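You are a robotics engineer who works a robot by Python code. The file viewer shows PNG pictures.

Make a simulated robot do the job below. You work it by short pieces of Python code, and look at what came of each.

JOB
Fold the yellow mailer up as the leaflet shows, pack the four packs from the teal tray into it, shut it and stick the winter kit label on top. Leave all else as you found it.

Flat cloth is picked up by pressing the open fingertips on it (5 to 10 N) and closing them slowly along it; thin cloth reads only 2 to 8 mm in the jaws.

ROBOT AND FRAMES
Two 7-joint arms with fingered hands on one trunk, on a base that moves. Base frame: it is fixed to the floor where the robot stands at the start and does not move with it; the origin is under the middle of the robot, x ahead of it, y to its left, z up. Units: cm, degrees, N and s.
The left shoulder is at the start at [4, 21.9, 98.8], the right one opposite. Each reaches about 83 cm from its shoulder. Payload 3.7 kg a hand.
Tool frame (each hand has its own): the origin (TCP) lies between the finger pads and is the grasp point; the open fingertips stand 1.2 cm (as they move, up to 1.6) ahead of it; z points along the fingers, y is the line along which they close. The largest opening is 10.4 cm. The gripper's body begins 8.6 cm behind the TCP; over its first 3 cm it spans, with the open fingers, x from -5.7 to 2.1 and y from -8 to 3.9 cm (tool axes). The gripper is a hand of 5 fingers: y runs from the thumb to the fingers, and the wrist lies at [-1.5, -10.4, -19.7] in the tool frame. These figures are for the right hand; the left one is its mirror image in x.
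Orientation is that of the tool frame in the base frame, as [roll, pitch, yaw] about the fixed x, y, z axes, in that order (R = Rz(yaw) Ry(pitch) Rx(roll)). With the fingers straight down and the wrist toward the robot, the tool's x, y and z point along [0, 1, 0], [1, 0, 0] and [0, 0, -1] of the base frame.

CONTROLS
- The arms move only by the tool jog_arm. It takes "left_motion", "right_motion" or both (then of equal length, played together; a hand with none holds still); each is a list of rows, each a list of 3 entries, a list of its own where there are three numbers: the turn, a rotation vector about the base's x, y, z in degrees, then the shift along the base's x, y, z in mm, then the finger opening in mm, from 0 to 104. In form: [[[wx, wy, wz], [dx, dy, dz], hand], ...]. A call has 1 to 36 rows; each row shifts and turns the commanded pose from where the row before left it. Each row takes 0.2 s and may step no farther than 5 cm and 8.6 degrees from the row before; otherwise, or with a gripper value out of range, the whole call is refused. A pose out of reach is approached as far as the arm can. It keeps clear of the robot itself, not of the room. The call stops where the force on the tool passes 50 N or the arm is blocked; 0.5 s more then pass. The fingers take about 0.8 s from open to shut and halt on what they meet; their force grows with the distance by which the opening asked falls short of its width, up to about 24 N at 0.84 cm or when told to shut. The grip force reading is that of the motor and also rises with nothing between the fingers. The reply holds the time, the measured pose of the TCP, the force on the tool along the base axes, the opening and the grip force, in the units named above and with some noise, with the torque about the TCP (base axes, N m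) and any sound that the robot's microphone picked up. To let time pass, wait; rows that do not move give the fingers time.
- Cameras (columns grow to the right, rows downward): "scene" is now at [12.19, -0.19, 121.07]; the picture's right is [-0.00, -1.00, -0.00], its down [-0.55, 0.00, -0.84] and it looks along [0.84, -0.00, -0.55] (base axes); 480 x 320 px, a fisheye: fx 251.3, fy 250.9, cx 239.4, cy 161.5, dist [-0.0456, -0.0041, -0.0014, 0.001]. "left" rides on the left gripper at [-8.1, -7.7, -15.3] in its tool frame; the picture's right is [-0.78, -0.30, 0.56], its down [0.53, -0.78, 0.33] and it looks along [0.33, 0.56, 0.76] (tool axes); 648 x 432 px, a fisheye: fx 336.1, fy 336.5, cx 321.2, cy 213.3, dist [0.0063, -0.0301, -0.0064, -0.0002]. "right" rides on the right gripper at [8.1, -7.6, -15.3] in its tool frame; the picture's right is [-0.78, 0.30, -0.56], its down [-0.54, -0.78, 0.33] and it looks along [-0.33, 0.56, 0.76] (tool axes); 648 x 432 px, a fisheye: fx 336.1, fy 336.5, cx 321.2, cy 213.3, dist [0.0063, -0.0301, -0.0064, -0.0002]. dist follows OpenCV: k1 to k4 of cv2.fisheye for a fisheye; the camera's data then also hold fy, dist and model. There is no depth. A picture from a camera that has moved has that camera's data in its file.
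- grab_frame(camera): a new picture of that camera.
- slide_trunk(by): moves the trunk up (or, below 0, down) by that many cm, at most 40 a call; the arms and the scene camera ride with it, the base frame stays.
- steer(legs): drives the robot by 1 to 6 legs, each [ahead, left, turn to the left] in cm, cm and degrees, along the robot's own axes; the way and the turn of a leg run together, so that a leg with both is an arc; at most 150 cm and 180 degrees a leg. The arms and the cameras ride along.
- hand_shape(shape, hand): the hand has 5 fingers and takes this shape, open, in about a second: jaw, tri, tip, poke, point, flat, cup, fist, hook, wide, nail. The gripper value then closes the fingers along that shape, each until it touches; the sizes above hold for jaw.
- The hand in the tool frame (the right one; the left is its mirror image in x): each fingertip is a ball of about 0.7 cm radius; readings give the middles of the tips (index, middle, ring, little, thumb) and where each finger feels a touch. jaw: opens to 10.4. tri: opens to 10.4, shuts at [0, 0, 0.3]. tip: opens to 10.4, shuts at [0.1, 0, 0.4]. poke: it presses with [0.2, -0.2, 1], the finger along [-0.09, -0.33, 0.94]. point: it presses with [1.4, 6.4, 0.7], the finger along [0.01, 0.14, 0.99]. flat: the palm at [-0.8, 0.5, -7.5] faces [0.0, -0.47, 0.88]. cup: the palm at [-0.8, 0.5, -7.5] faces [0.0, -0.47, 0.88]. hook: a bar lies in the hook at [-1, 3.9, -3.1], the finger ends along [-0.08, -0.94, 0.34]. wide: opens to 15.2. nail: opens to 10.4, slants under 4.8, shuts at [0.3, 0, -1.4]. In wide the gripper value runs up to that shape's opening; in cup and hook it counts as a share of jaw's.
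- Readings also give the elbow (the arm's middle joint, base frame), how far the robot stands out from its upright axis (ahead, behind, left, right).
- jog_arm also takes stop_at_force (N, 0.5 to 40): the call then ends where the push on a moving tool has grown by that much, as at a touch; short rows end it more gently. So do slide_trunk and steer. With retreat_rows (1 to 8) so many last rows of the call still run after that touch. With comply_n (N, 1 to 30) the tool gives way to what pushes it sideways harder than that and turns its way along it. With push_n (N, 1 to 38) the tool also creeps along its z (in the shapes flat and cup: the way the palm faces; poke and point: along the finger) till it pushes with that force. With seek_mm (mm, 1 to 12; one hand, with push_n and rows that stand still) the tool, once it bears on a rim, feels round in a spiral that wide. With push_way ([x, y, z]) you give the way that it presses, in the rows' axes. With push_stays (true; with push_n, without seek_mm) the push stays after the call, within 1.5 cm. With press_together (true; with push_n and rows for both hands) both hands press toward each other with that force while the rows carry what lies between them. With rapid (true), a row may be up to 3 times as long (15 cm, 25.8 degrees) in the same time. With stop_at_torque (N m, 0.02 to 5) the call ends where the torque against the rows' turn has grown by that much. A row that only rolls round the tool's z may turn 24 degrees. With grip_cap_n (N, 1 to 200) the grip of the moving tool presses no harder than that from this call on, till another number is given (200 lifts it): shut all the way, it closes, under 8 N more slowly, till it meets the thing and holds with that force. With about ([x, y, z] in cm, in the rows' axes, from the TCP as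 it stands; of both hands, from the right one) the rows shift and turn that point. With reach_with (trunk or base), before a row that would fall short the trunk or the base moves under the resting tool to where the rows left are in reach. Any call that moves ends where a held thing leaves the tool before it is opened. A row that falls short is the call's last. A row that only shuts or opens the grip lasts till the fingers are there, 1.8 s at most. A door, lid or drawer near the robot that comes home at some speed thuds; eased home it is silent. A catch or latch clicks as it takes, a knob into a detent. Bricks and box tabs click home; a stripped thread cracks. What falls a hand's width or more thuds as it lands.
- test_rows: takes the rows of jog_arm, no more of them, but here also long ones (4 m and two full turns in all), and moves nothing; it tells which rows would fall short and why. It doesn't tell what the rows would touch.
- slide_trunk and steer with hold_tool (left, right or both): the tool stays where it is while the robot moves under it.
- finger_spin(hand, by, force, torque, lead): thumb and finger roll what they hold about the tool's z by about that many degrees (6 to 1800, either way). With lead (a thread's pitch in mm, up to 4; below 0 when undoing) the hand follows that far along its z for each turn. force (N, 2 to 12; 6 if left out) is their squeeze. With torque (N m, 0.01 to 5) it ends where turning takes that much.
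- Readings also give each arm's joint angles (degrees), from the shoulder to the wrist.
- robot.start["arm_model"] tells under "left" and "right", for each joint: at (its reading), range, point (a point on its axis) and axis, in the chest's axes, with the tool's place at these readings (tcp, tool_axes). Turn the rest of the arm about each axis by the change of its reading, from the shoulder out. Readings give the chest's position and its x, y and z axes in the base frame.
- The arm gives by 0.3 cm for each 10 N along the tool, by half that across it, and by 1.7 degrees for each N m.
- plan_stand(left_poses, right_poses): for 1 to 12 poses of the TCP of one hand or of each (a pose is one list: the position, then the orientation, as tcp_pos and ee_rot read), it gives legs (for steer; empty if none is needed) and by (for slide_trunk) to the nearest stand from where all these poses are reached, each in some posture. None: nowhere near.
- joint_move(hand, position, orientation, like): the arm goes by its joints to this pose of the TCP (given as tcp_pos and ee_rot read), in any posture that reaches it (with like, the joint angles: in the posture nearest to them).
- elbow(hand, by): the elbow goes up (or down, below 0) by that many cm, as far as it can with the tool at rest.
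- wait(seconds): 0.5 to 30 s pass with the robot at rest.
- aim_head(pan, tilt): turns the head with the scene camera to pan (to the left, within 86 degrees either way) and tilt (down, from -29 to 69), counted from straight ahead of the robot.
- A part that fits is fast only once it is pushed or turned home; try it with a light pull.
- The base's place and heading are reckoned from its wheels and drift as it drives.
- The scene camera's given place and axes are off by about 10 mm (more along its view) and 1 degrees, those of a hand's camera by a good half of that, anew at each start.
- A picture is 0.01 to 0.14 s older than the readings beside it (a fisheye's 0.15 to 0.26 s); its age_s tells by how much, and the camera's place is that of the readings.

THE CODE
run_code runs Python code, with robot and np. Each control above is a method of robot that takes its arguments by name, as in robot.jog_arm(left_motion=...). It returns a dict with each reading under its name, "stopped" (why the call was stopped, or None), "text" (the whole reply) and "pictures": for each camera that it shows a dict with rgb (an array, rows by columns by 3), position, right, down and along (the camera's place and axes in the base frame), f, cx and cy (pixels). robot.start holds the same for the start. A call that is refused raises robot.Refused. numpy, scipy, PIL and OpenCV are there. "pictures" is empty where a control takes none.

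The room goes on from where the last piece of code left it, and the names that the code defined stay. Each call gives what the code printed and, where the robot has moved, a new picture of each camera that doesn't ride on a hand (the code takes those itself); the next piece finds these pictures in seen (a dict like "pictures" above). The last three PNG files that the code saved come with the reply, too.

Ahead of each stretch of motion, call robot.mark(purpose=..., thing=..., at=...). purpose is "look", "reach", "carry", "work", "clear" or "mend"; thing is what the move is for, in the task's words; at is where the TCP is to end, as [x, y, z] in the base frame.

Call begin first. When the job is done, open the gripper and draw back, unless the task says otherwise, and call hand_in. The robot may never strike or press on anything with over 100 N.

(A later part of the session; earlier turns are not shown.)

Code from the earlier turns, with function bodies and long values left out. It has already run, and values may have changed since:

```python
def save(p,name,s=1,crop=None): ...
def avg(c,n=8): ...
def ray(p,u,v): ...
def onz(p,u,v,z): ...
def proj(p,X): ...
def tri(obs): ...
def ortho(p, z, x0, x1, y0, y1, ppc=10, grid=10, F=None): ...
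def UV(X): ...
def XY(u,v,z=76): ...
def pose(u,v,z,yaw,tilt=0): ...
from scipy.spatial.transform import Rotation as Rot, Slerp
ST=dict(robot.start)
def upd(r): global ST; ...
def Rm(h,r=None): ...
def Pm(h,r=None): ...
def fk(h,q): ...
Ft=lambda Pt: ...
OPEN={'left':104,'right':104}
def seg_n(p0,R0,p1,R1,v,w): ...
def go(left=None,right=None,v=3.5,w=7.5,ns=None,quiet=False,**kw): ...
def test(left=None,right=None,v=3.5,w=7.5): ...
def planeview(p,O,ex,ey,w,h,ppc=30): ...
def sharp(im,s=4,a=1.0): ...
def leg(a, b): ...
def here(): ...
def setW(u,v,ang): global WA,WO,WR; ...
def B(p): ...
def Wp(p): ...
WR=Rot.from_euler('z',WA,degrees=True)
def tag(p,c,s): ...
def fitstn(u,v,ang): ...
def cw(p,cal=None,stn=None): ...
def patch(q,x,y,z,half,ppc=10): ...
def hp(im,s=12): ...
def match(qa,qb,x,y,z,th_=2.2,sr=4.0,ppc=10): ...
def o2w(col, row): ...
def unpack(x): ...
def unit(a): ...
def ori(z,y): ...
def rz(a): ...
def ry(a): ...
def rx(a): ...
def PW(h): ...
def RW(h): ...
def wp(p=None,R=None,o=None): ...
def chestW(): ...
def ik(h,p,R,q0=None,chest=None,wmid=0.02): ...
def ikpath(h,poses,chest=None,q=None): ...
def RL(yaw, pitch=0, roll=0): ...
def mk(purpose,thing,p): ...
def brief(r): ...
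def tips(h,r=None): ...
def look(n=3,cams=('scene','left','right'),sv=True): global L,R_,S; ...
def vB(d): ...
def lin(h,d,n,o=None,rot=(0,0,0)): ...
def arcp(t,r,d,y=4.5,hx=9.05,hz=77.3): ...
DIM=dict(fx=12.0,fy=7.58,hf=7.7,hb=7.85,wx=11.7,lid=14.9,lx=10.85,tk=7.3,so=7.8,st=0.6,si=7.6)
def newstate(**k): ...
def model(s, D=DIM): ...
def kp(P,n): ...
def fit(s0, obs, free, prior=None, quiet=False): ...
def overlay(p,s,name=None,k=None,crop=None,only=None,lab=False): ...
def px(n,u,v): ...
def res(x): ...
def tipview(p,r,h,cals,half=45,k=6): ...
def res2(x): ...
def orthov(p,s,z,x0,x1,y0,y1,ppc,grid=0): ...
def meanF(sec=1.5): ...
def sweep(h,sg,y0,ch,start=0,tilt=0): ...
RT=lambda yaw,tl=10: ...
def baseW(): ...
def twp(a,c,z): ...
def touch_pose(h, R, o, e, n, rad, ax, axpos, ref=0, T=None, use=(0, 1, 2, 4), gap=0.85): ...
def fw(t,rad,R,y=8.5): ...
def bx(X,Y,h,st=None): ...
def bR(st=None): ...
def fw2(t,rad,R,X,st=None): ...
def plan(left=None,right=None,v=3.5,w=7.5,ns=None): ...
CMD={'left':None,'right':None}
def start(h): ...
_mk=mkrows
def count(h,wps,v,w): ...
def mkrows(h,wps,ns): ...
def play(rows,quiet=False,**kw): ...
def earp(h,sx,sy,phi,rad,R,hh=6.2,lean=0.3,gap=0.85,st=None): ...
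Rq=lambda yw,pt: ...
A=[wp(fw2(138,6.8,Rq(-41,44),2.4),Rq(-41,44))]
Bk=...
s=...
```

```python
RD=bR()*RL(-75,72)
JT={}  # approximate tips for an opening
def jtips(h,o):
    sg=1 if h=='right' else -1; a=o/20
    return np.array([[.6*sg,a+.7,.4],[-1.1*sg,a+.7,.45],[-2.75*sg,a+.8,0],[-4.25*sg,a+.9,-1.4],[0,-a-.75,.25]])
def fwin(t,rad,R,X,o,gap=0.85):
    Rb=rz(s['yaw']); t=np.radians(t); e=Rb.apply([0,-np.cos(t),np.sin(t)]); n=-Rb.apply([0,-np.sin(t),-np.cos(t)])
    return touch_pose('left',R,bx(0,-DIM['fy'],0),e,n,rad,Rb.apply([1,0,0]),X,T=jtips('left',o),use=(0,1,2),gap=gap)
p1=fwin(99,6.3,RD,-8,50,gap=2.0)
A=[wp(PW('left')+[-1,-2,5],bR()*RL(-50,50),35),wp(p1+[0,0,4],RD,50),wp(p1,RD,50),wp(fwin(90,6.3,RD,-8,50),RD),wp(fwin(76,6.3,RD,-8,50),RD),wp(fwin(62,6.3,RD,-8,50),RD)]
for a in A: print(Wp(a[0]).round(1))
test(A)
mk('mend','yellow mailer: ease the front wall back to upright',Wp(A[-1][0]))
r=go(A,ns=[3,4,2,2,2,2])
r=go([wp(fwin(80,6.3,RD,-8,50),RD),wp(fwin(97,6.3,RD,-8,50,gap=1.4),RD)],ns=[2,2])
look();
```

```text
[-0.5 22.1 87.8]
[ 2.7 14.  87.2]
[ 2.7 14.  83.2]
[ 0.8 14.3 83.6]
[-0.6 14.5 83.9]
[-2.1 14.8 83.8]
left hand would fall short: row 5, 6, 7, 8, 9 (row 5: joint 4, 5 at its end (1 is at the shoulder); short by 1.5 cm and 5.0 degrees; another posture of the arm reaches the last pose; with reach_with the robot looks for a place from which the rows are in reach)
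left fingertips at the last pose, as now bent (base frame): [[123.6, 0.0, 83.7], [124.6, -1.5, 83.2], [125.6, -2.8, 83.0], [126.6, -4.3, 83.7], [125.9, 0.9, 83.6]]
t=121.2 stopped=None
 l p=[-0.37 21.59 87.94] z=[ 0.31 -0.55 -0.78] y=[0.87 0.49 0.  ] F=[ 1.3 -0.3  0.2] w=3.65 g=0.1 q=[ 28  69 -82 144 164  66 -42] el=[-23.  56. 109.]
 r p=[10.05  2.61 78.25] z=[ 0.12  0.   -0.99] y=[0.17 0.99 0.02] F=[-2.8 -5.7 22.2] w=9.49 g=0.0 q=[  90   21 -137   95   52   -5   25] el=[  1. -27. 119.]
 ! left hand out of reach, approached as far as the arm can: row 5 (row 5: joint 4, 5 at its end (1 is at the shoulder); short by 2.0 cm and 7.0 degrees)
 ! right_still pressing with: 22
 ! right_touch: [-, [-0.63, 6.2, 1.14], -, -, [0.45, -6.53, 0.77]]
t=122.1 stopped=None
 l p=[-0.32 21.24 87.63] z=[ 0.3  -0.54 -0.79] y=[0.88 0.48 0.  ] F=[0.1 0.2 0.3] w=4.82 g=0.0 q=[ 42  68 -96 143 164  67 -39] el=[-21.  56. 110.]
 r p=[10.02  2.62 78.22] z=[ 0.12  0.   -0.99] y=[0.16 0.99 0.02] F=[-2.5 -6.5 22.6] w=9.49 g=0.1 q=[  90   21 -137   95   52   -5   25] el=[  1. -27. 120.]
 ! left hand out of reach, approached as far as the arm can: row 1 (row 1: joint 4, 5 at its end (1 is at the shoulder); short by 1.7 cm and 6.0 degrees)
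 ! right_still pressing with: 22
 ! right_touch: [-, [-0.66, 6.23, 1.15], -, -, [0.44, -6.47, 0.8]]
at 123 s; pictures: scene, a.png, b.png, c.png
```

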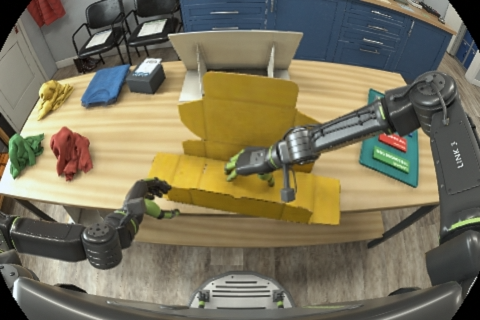

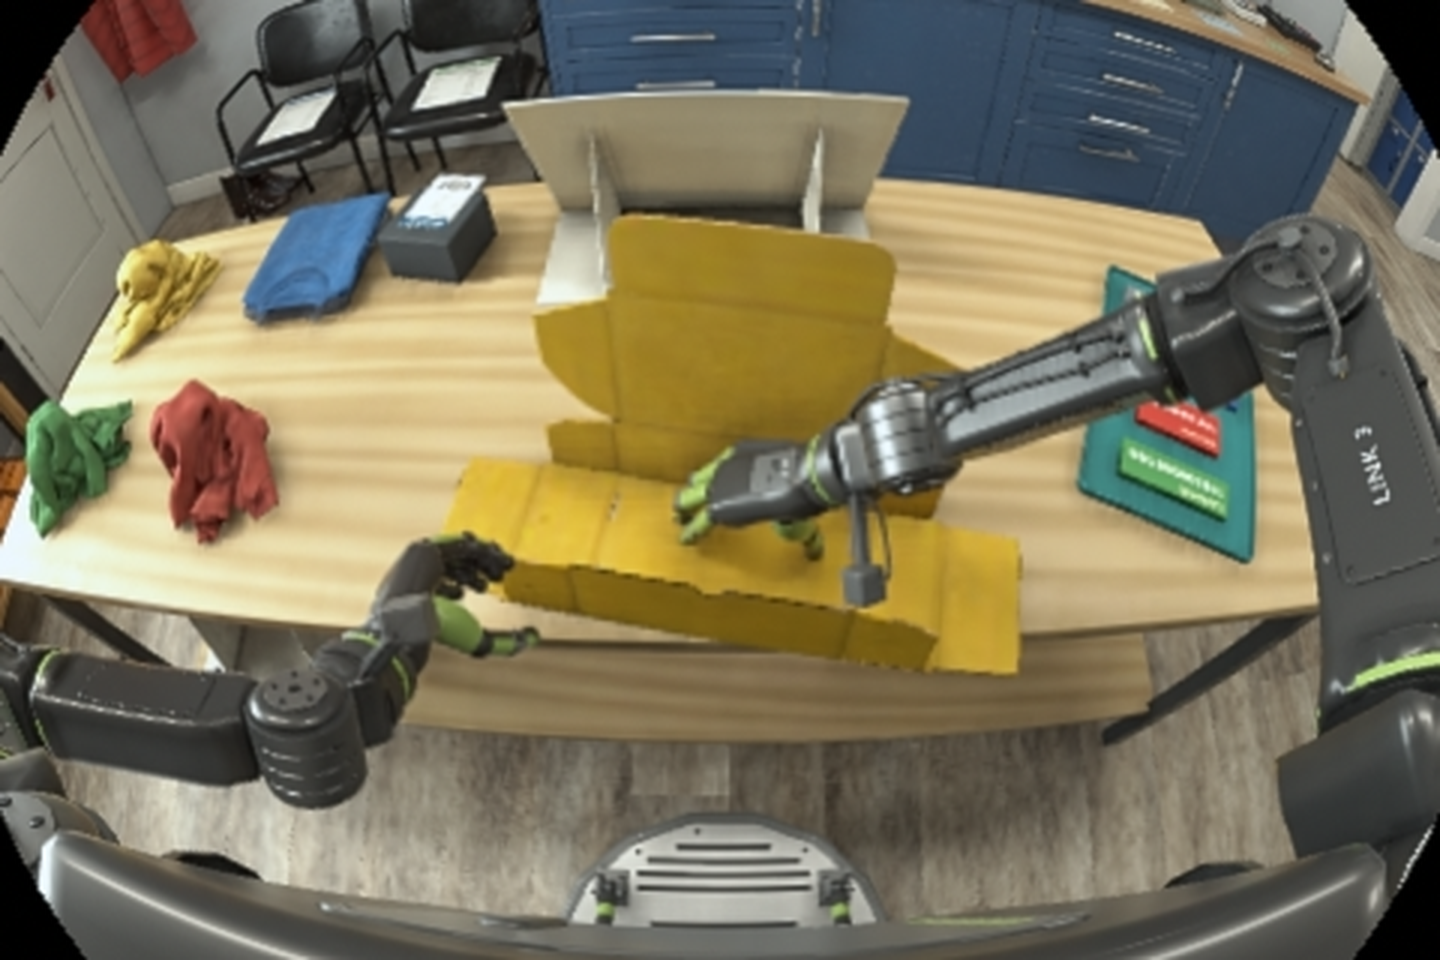

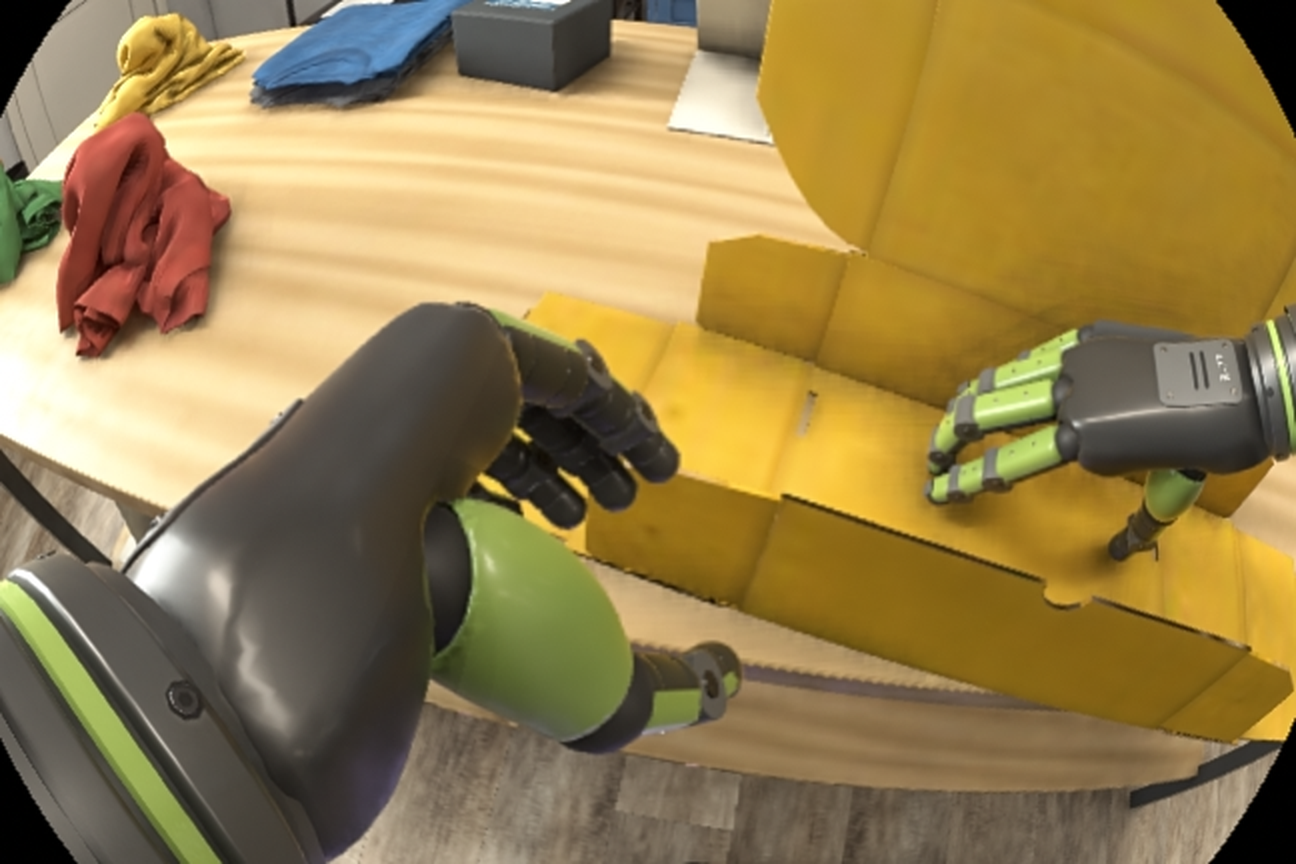

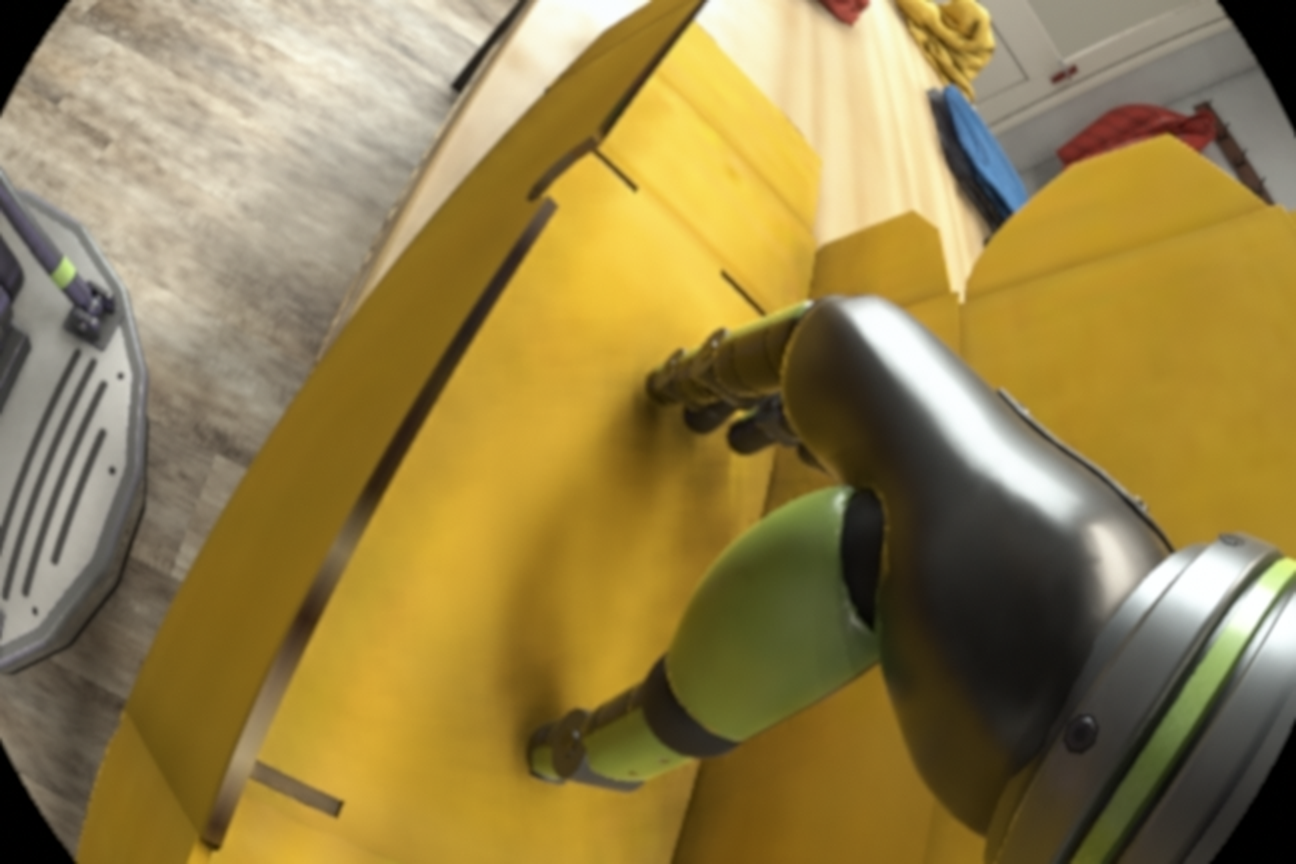

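```python
def ok(left=None,right=None,v=3.5,w=7.5,rows=None):
    rows=rows or plan(left,right,v,w)
    if len(next(iter(rows.values())))>36: rows=plan(left,right,400,170)
    t=robot.test_rows(**{h+'_motion':x for h,x in rows.items()})['text']
    good=t.startswith('every row is in reach')
    if not good: print('TEST:',t.split('\n')[0])
    return good
def jsim(h,q0,q1,n=8):
    c,C=chestW()
    for f in np.linspace(0,1,n+1):
        q=np.array(q0)*(1-f)+np.array(q1)*f; t,M,pts=fk(h,q); print((C@t+c).round(0),'wrist',(C@pts[5]+c).round(0),'el',(C@pts[3]+c).round(0))
qa,e,_=ik('left',[1,33,92],bR()*RL(-45,45)); print(qa.round(0),e)
qb,e,pts=ik('left',[3,20,92],RD,[20,40,-30,130,20,-70,90]); print(qb.round(0),e,pts[3].round(0))
jsim('left',qa,qb)
jsim('left',ST['left_joint angles'],qb)
```

```text
[ 16.  96. -67. 141. 155.  42. -17.] 0.005488220758006933
[ 29.  57. -51. 142.  27. -77.  81.] 0.003457002152101163 [-20.  53. 105.]
[ 1. 33. 92.] wrist [-16.  39. 105.] el [-29.  59. 122.]
[ 1. 24. 96.] wrist [-15.  38. 105.] el [-29.  59. 120.]
[-3. 17. 99.] wrist [-14.  36. 105.] el [-28.  59. 117.]
[-7. 14. 99.] wrist [-12.  34. 106.] el [-27.  58. 115.]
[-10.  12.  98.] wrist [-11.  33. 106.] el [-25.  58. 113.]
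[-10.  12.  95.] wrist [-10.  31. 107.] el [-24.  57. 111.]
[-8. 14. 92.] wrist [-10.  29. 108.] el [-23.  56. 109.]
[-3. 17. 91.] wrist [ -9.  28. 109.] el [-21.  54. 107.]
[ 3. 20. 92.] wrist [ -8.  27. 110.] el [-20.  53. 105.]
[-0. 21. 88.] wrist [-16.  28. 102.] el [-21.  56. 111.]
[ 1. 14. 96.] wrist [-15.  28. 103.] el [-20.  56. 110.]
[ -2.   8. 103.] wrist [-14.  27. 104.] el [-20.  55. 109.]
[ -7.   5. 106.] wrist [-12.  27. 105.] el [-20.  55. 109.]
[-11.   4. 104.] wrist [-11.  26. 106.] el [-20.  54. 108.]
[-13.   5. 100.] wrist [-10.  26. 107.] el [-20.  54. 107.]
[-10.   8.  95.] wrist [-10.  26. 108.] el [-20.  54. 107.]
[-4. 13. 92.] wrist [ -9.  26. 109.] el [-20.  53. 106.]
[ 3. 20. 92.] wrist [ -8.  27. 110.] el [-20.  53. 105.]
at 123 s; pictures: none, as the robot has not moved
```

```python
def jmove(h,p,R,like):
    r=upd(robot.joint_move(hand=h,position=[float(a) for a in B(p)],orientation=[float(a) for a in (WR*R).as_euler('xyz',degrees=True)],like=[float(a) for a in like])); CMD[h]=None; brief(r); return r
qb,e,pts=ik('left',[2.7,16,90.5],RD,qb); print(qb.round(0))
r=jmove('left',[2.7,16,90.5],RD,qb)
A=[wp(p1+[0,0,3.5],RD,50),wp(p1,RD,50),wp(fwin(90,6.3,RD,-8,50),RD),wp(fwin(76,6.3,RD,-8,50),RD),wp(fwin(62,6.3,RD,-8,50),RD)]
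print(ok(A))
```

```text
[ 35.  50. -63. 140.  20. -81.  87.]
t=129.4 stopped=None
 l p=[ 2.57 16.08 90.54] z=[ 0.03 -0.31 -0.95] y=[ 1.    0.09 -0.  ] F=[ 0.4 -0.6 -0.3] w=4.85 g=0.0 q=[ 33  49 -60 140  20 -82  86] el=[-17.  50. 103.]
 r p=[10.03  2.6  78.21] z=[ 0.11 -0.   -0.99] y=[0.17 0.99 0.02] F=[-2.1 -6.4 22.6] w=9.43 g=0.0 q=[  90   21 -138   95   53   -5   25] el=[  1. -27. 119.]
 ! right_still pressing with: 22
 ! right_touch: [-, [-0.7, 6.22, 1.15], -, -, [0.37, -6.43, 0.77]]
True
at 129 s; pictures: scene
```

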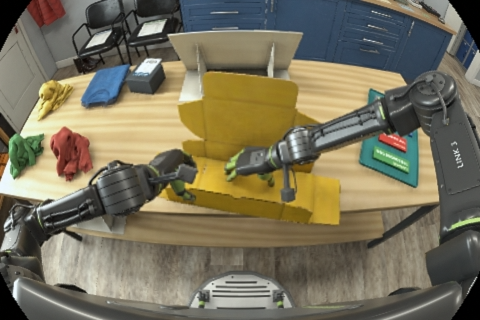

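```python
r=go(A,ns=[2,2,2,2,2])
r=go([wp(fwin(80,6.3,RD,-8,50),RD),wp(fwin(97,6.3,RD,-8,50,gap=1.6),RD)],ns=[3,3])
look();
```

```text
t=133.9 stopped=None
 l p=[-2.02 14.68 83.84] z=[ 0.03 -0.31 -0.95] y=[1.   0.09 0.  ] F=[1.8 0.1 0.8] w=4.9 g=0.0 q=[ 21  48 -68 138   1 -76  90] el=[-21.  50. 100.]
 r p=[10.06  2.62 78.22] z=[ 0.11  0.   -0.99] y=[0.16 0.99 0.02] F=[-2.8 -6.  23.9] w=9.47 g=0.0 q=[  90   21 -138   95   53   -5   25] el=[  1. -27. 119.]
 ! left_touch: [-, -, [2.97, 2.95, 0.2], [4.41, 3.08, -1.02], -]
 ! right_still pressing with: 22
 ! right_touch: [-, [-0.79, 6.21, 1.13], -, -, [0.45, -6.46, 0.73]]
t=135.7 stopped=None
 l p=[ 2.39 14.09 83.32] z=[ 0.03 -0.31 -0.95] y=[ 1.    0.09 -0.  ] F=[-0.7 -0.6  0.2] w=4.9 g=0.0 q=[ 25  45 -66 131   7 -74  87] el=[-19.  48. 100.]
 r p=[10.04  2.63 78.2 ] z=[ 0.11 -0.   -0.99] y=[0.16 0.99 0.01] F=[-2.9 -5.6 20.9] w=9.44 g=0.1 q=[  90   20 -138   95   53   -5   25] el=[  1. -27. 119.]
 ! right_still pressing with: 22
 ! right_touch: [-, [-0.71, 6.22, 1.1], -, -, [0.35, -6.51, 0.8]]
at 136 s; pictures: scene, a.png, b.png, c.png
```

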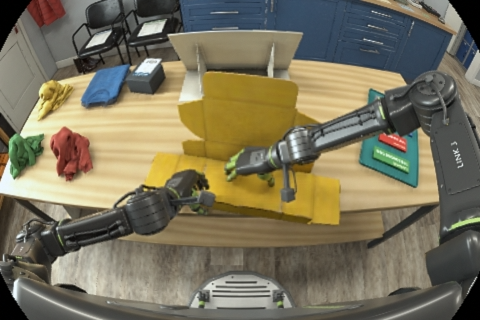

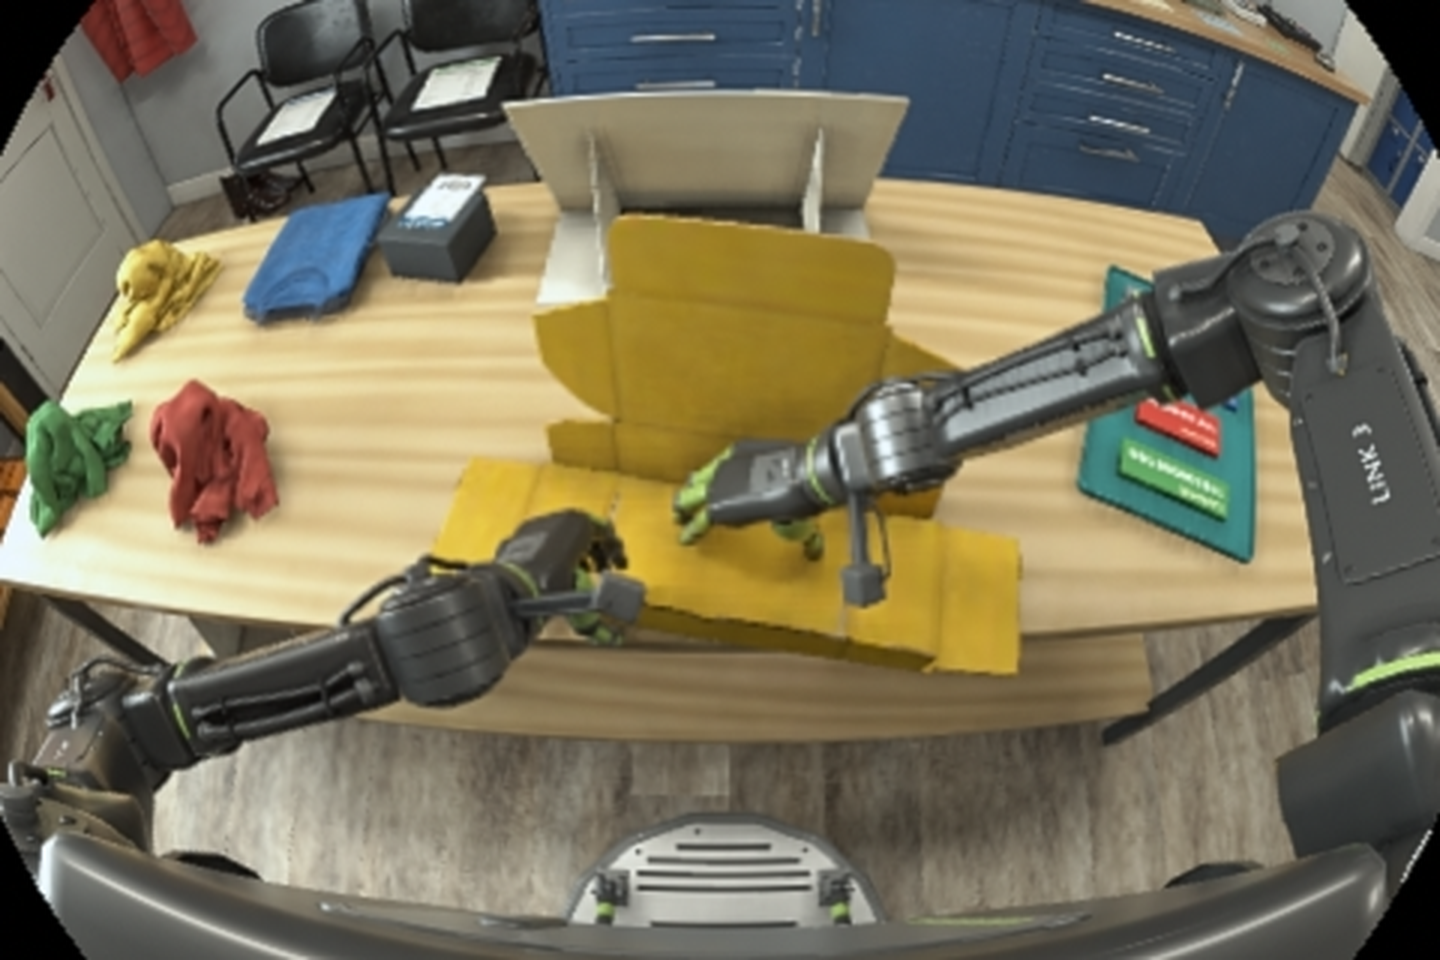

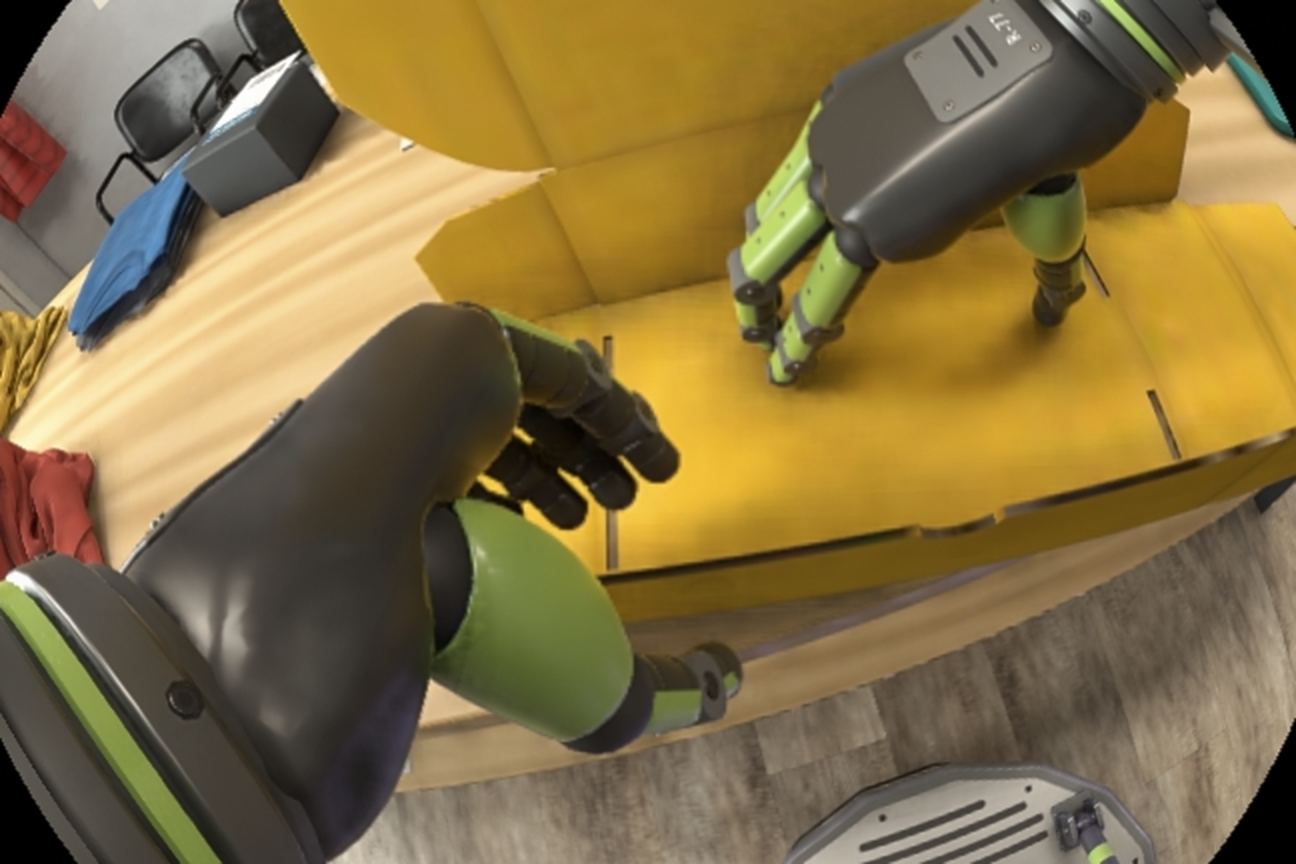

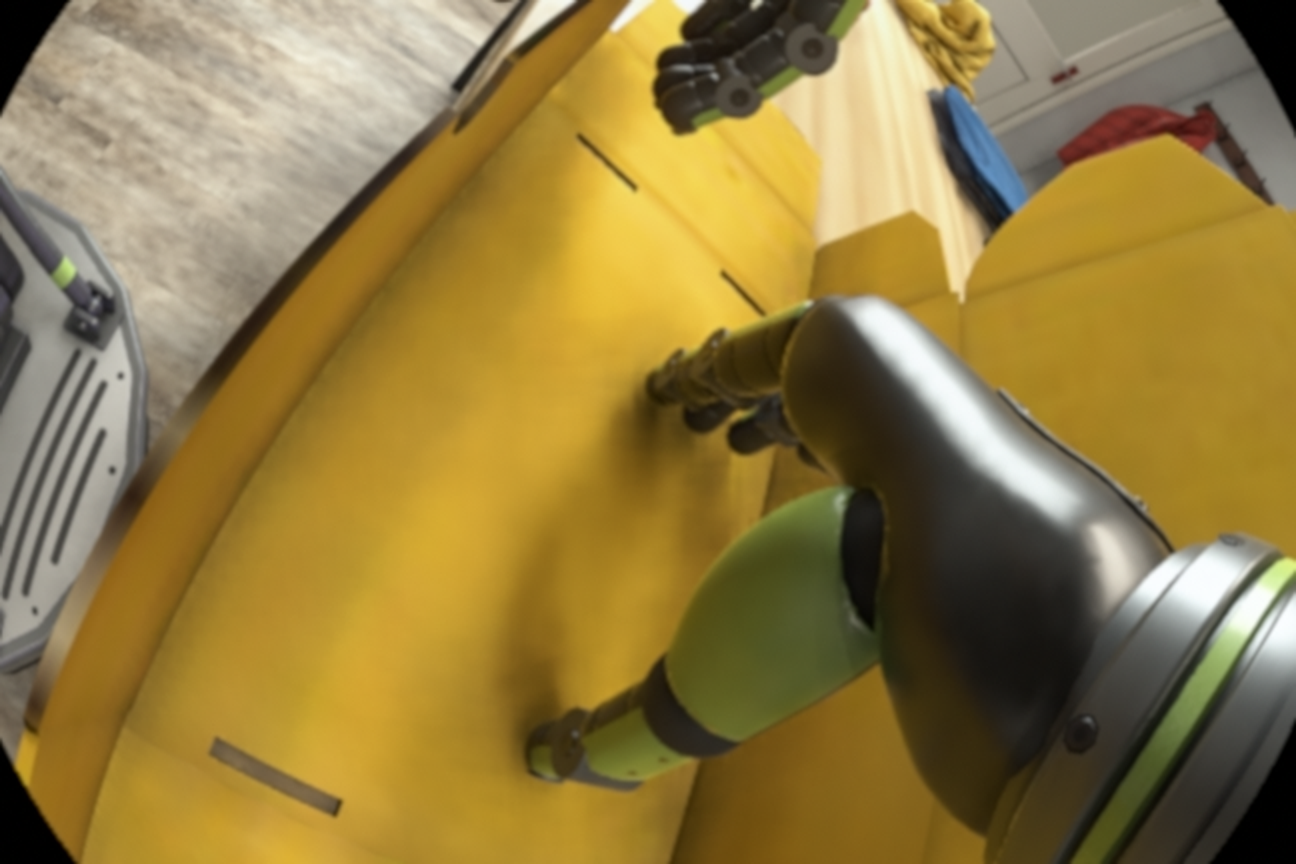

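```python
NOTCH=lambda sg: ('front',sg*0.98,7.8)
s=fit(dict(s,front=80),[(L,'sLB0',607,337),(L,'sLF0',613,566),(L,'sRB1',1108,296),(L,'sRF1',1150,391),(L,'sRF0',1178,458),(L,('eBL',2),416,258),(L,('eBL',3),447,220),(L,('back',1),541,174),(L,NOTCH(-1),918,529),(L,NOTCH(1),998,513),(L,('eBR',2),1190,110),(L,('dL',4),343,102),
 (R_,('dL',5),1165,134),(R_,('eBL',2),910,210),(R_,'sLB1',722,272),(R_,'sLF1',636,190),(R_,'sRF1',339,808),(R_,'sRF0',212,745),(R_,('front',2),31,725),(R_,NOTCH(1),447,112),(R_,NOTCH(-1),510,57)],['x','y','yaw','back','lid','front'])
```

```text
{'x': 8.7, 'y': 5.0, 'yaw': -100.2, 'back': 85.0, 'lid': -2.6, 'front': 82.8}
res [1.3 0.5 0.7 1.  0.5 1.3 1.  0.8 1.8 1.1 1.2 1.2 1.1 1.4 0.3 0.5 0.9 0.8
 1.  1.2 1. ]
at 136 s; pictures: none, as the robot has not moved
```

```python
TC=jtips('left',8)
def earp(h,sx,sy,phi,rad,R,hh=4.6,lean=0.0,gap=0.85,st=None):
    Rb=rz((st or s)['yaw']); t=np.radians(phi)
    e=Rb.apply([sx*np.cos(t),-sy*np.sin(t),0]); n=Rb.apply([sx*np.sin(t),sy*np.cos(t),0])
    return touch_pose(h,R,bx(sx*DIM['wx'],sy*(DIM['fy']+lean),0,st),e,n,rad,np.array([0,0,1.]),77.15+hh-bx(0,0,0)[2],gap=gap,T=jtips(h,8))
E=[(0,-42,0.6,2.2),(20,-46,0.2,.85),(45,-58,0,.85),(70,-76,0.1,.85),(95,-95,0.3,.85),(115,-108,0.5,.85),(132,-118,0.7,.85)]
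A=[wp(earp('left',-1,-1,ph,5.7,Rq(yw,55),lean=le,gap=g),Rq(yw,55),8) for ph,yw,le,g in E]
pre=[wp(PW('left')+[-0.6,0.5,4.2],None,45),wp(Wp(A[0][0])+[-0.5,-2,6],Rq(-50,60),12)]
for a in pre+A: print(Wp(a[0]).round(1))
if ok(pre+A):
    mk('reach','yellow mailer: front left ear',Wp(A[0][0]))
    r=go(pre+A[:1],ns=[2,4,3],quiet=True)
    mk('work','yellow mailer: fold the front left ear in',Wp(A[-1][0]))
    r=go(A[1:],ns=[2,2,3,3,2,2])
    look();
```

```text
[ 1.8 14.6 87.5]
[-0.3 22.  87.7]
[ 0.2 24.  81.7]
[ 3.8 23.4 81.7]
[ 6.1 22.2 81.7]
[ 7.4 20.5 81.7]
[ 7.8 18.3 81.7]
[ 7.2 16.6 81.7]
[ 6.3 15.4 81.7]
TEST: left hand would fall short: row 6 (row 6: joint 4 at its end (1 is at the shoulder); short by 2.0 cm and 7.0 degrees; another posture of the arm reaches the last pose; with reach_with the robot looks for a place from which the rows are in reach)
at 138 s; pictures: scene
```

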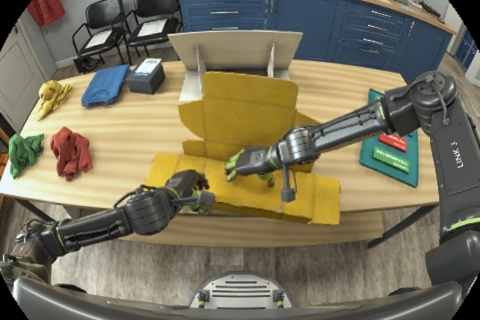

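```python
E=[(0,-52,0.6,2.2),(20,-54,0.2,.85),(45,-62,0,.85),(70,-77,0.1,.85),(95,-95,0.3,.85),(115,-108,0.5,.85),(132,-118,0.7,.85)]
A=[wp(earp('left',-1,-1,ph,5.7,Rq(yw,55),lean=le,gap=g),Rq(yw,55),8) for ph,yw,le,g in E]
pre=[wp(bx(-13,-8.2,6.0),Rq(-78,68),50),wp(bx(-22.3,-8.4,5.5),Rq(-72,60),45),wp(bx(-21.5,-11.6,4.8),Rq(-60,56),10)]
if ok(pre+A):
    mk('reach','yellow mailer: front left ear',Wp(A[0][0]))
    r=go(pre+A[:1],ns=[2,3,3,2],quiet=True)
    mk('work','yellow mailer: fold the front left ear in',Wp(A[-1][0]))
    r=go(A[1:],ns=[2,2,3,3,2,2])
    look();
```

```text
t=146.2 stopped=None
 l p=[ 6.46 16.33 82.08] z=[-0.32 -0.46 -0.83] y=[ 0.8  -0.59  0.02] F=[-11.4  22.2  12.6] w=0.83 g=0.0 q=[ 60  54 -96 100 111 -23  -9] el=[-12.  52. 111.]
 r p=[10.89  2.56 79.21] z=[ 0.13  0.01 -0.99] y=[0.19 0.98 0.04] F=[ 6.  -9.6 23.9] w=10.3 g=0.0 q=[  89   23 -135   95   51   -6   25] el=[  0. -28. 119.]
 ! left_touch: [-, [1.35, 4.71, -2.68], [3.11, 2.94, -0.83], -, -]
 ! right_still pressing with: 22
 ! right_touch: [-, [-0.42, 5.9, 1.21], -, -, -]
at 146 s; pictures: scene, a.png, b.png, c.png
```

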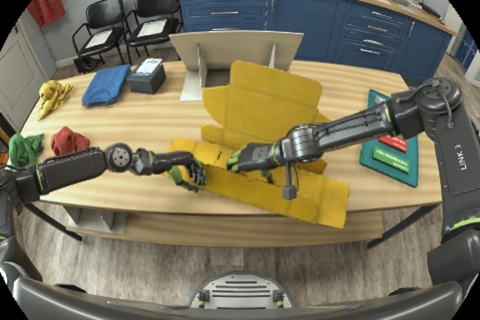

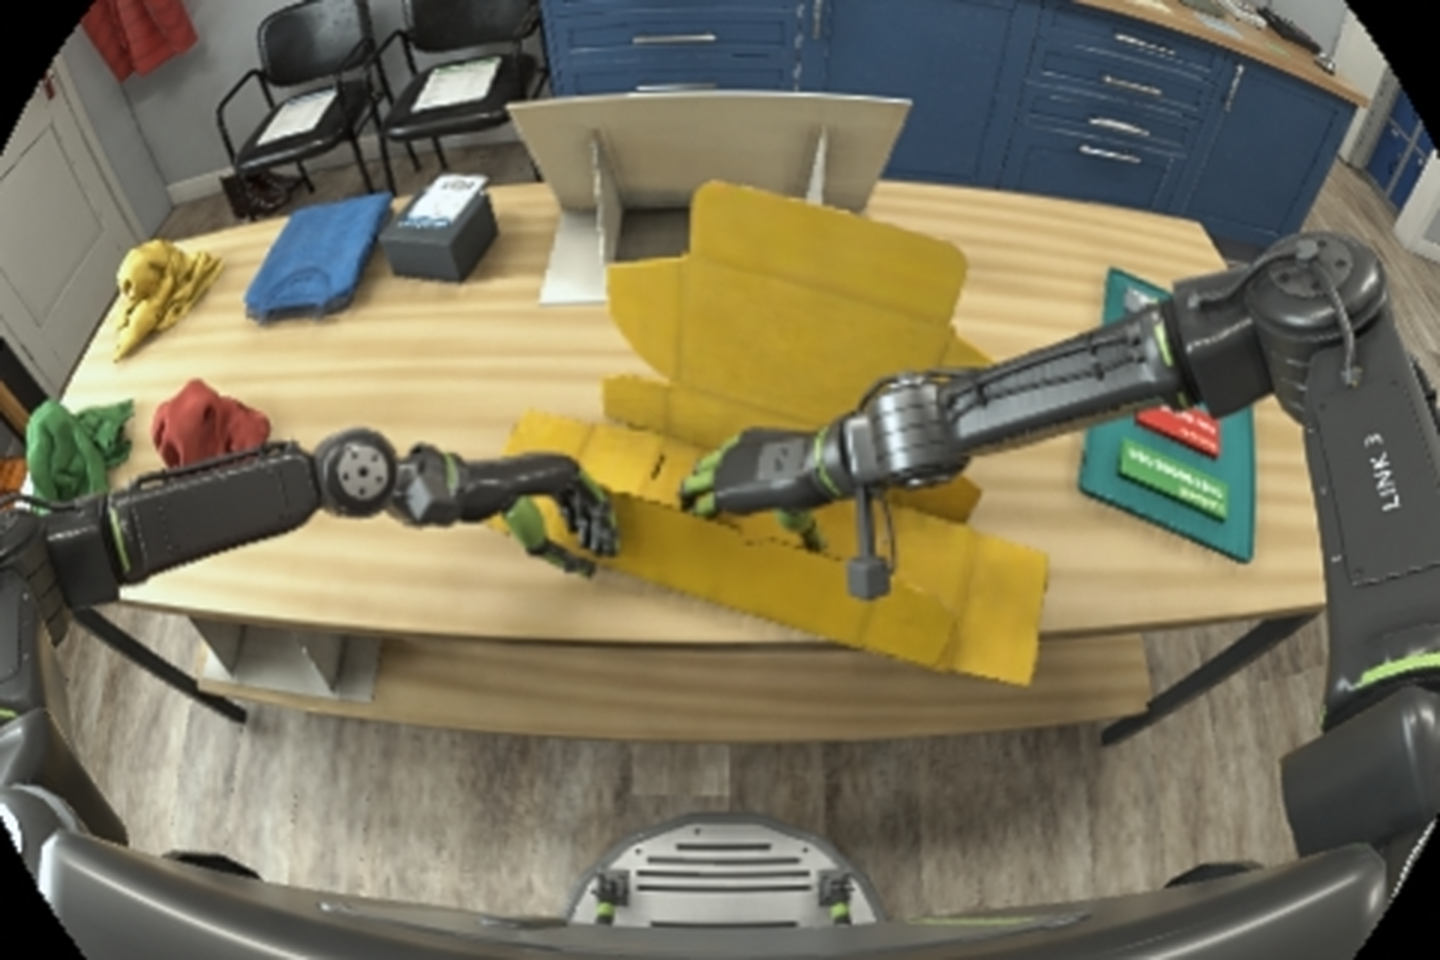

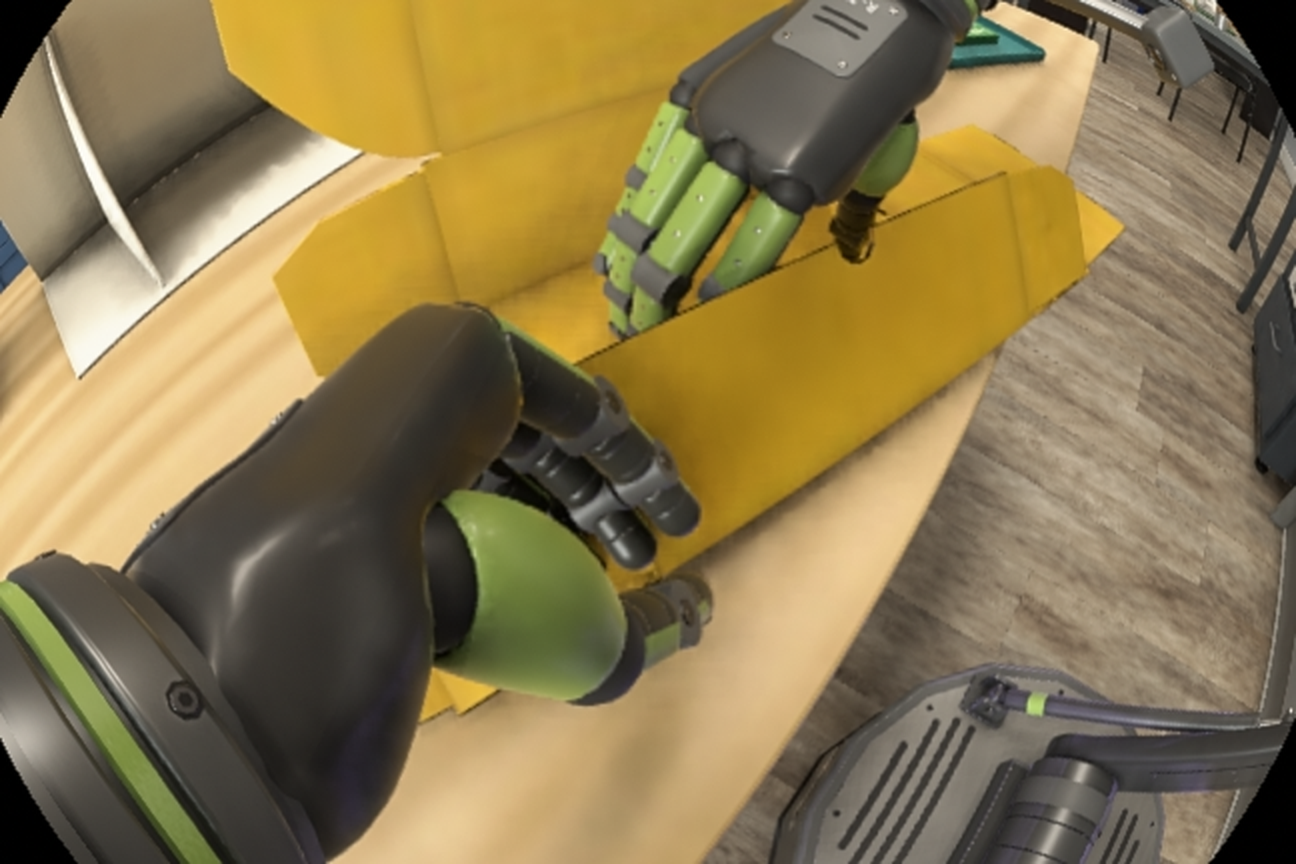

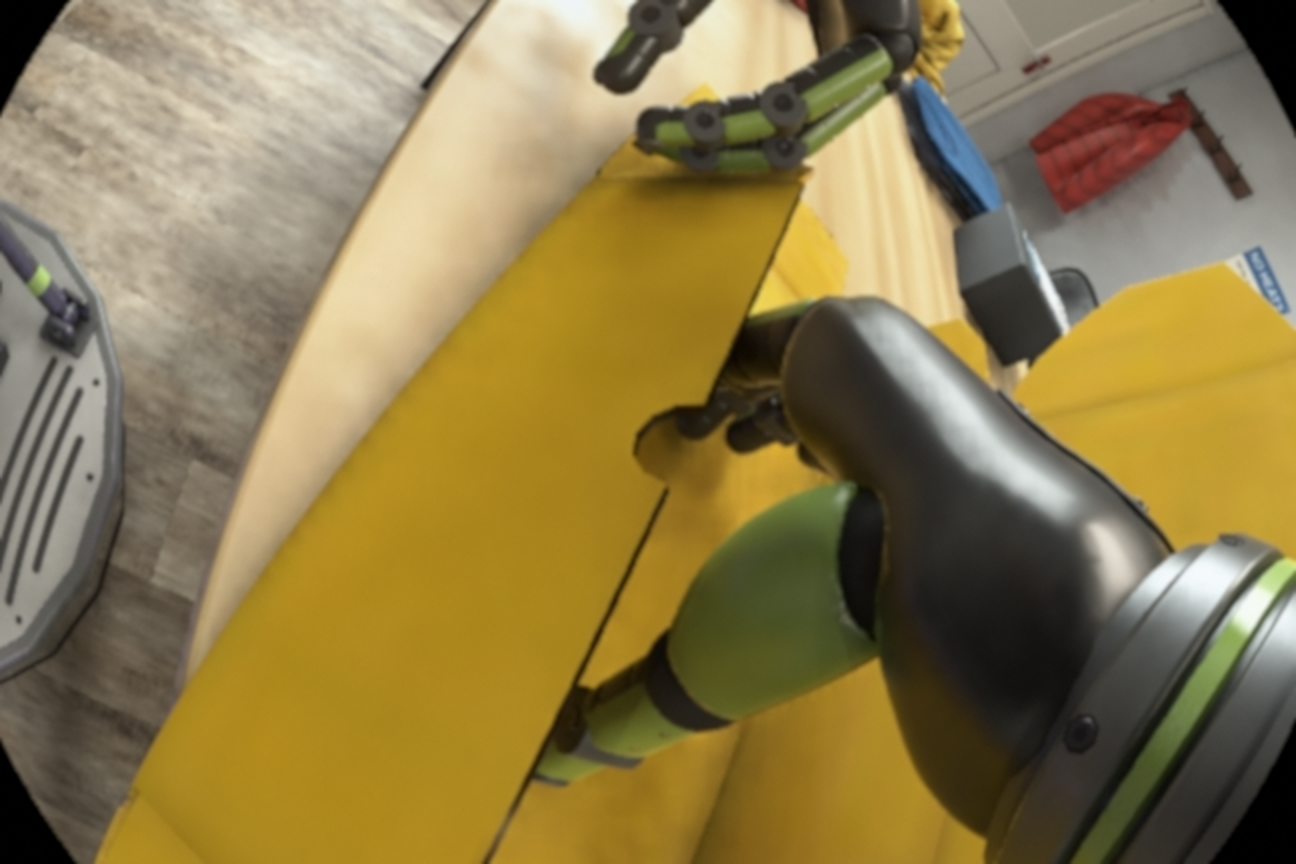

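```python
Sj,Lj,Rj=S,L,R_
mk('mend','yellow mailer: back off from the jammed ear',[1,23,83])
r=go([wp([4.5,19.5,82.6],Rq(-110,55)),wp([1,24,83],Rq(-90,55))],ns=[2,3])
look();
```

```text
t=148.1 stopped=None
 l p=[ 1.09 23.96 83.05] z=[-0.11 -0.57 -0.82] y=[ 0.98 -0.18 -0.  ] F=[ 0.1  0.2 -0.4] w=0.82 g=0.1 q=[ 38  75 -82 120  38 -13  68] el=[-24.  57. 113.]
 r p=[10.28  2.97 78.02] z=[ 0.11  0.01 -0.99] y=[0.16 0.99 0.03] F=[-0.9 -1.8 22.2] w=9.6 g=0.0 q=[  90   21 -137   94   52   -4   25] el=[  1. -27. 119.]
 ! right_still pressing with: 22
 ! right_touch: [[0.68, 5.8, 0.75], [-0.51, 6.59, 1.02], -, -, [-0.02, -6.49, 0.51]]
at 148 s; pictures: scene, a.png, b.png, c.png
```

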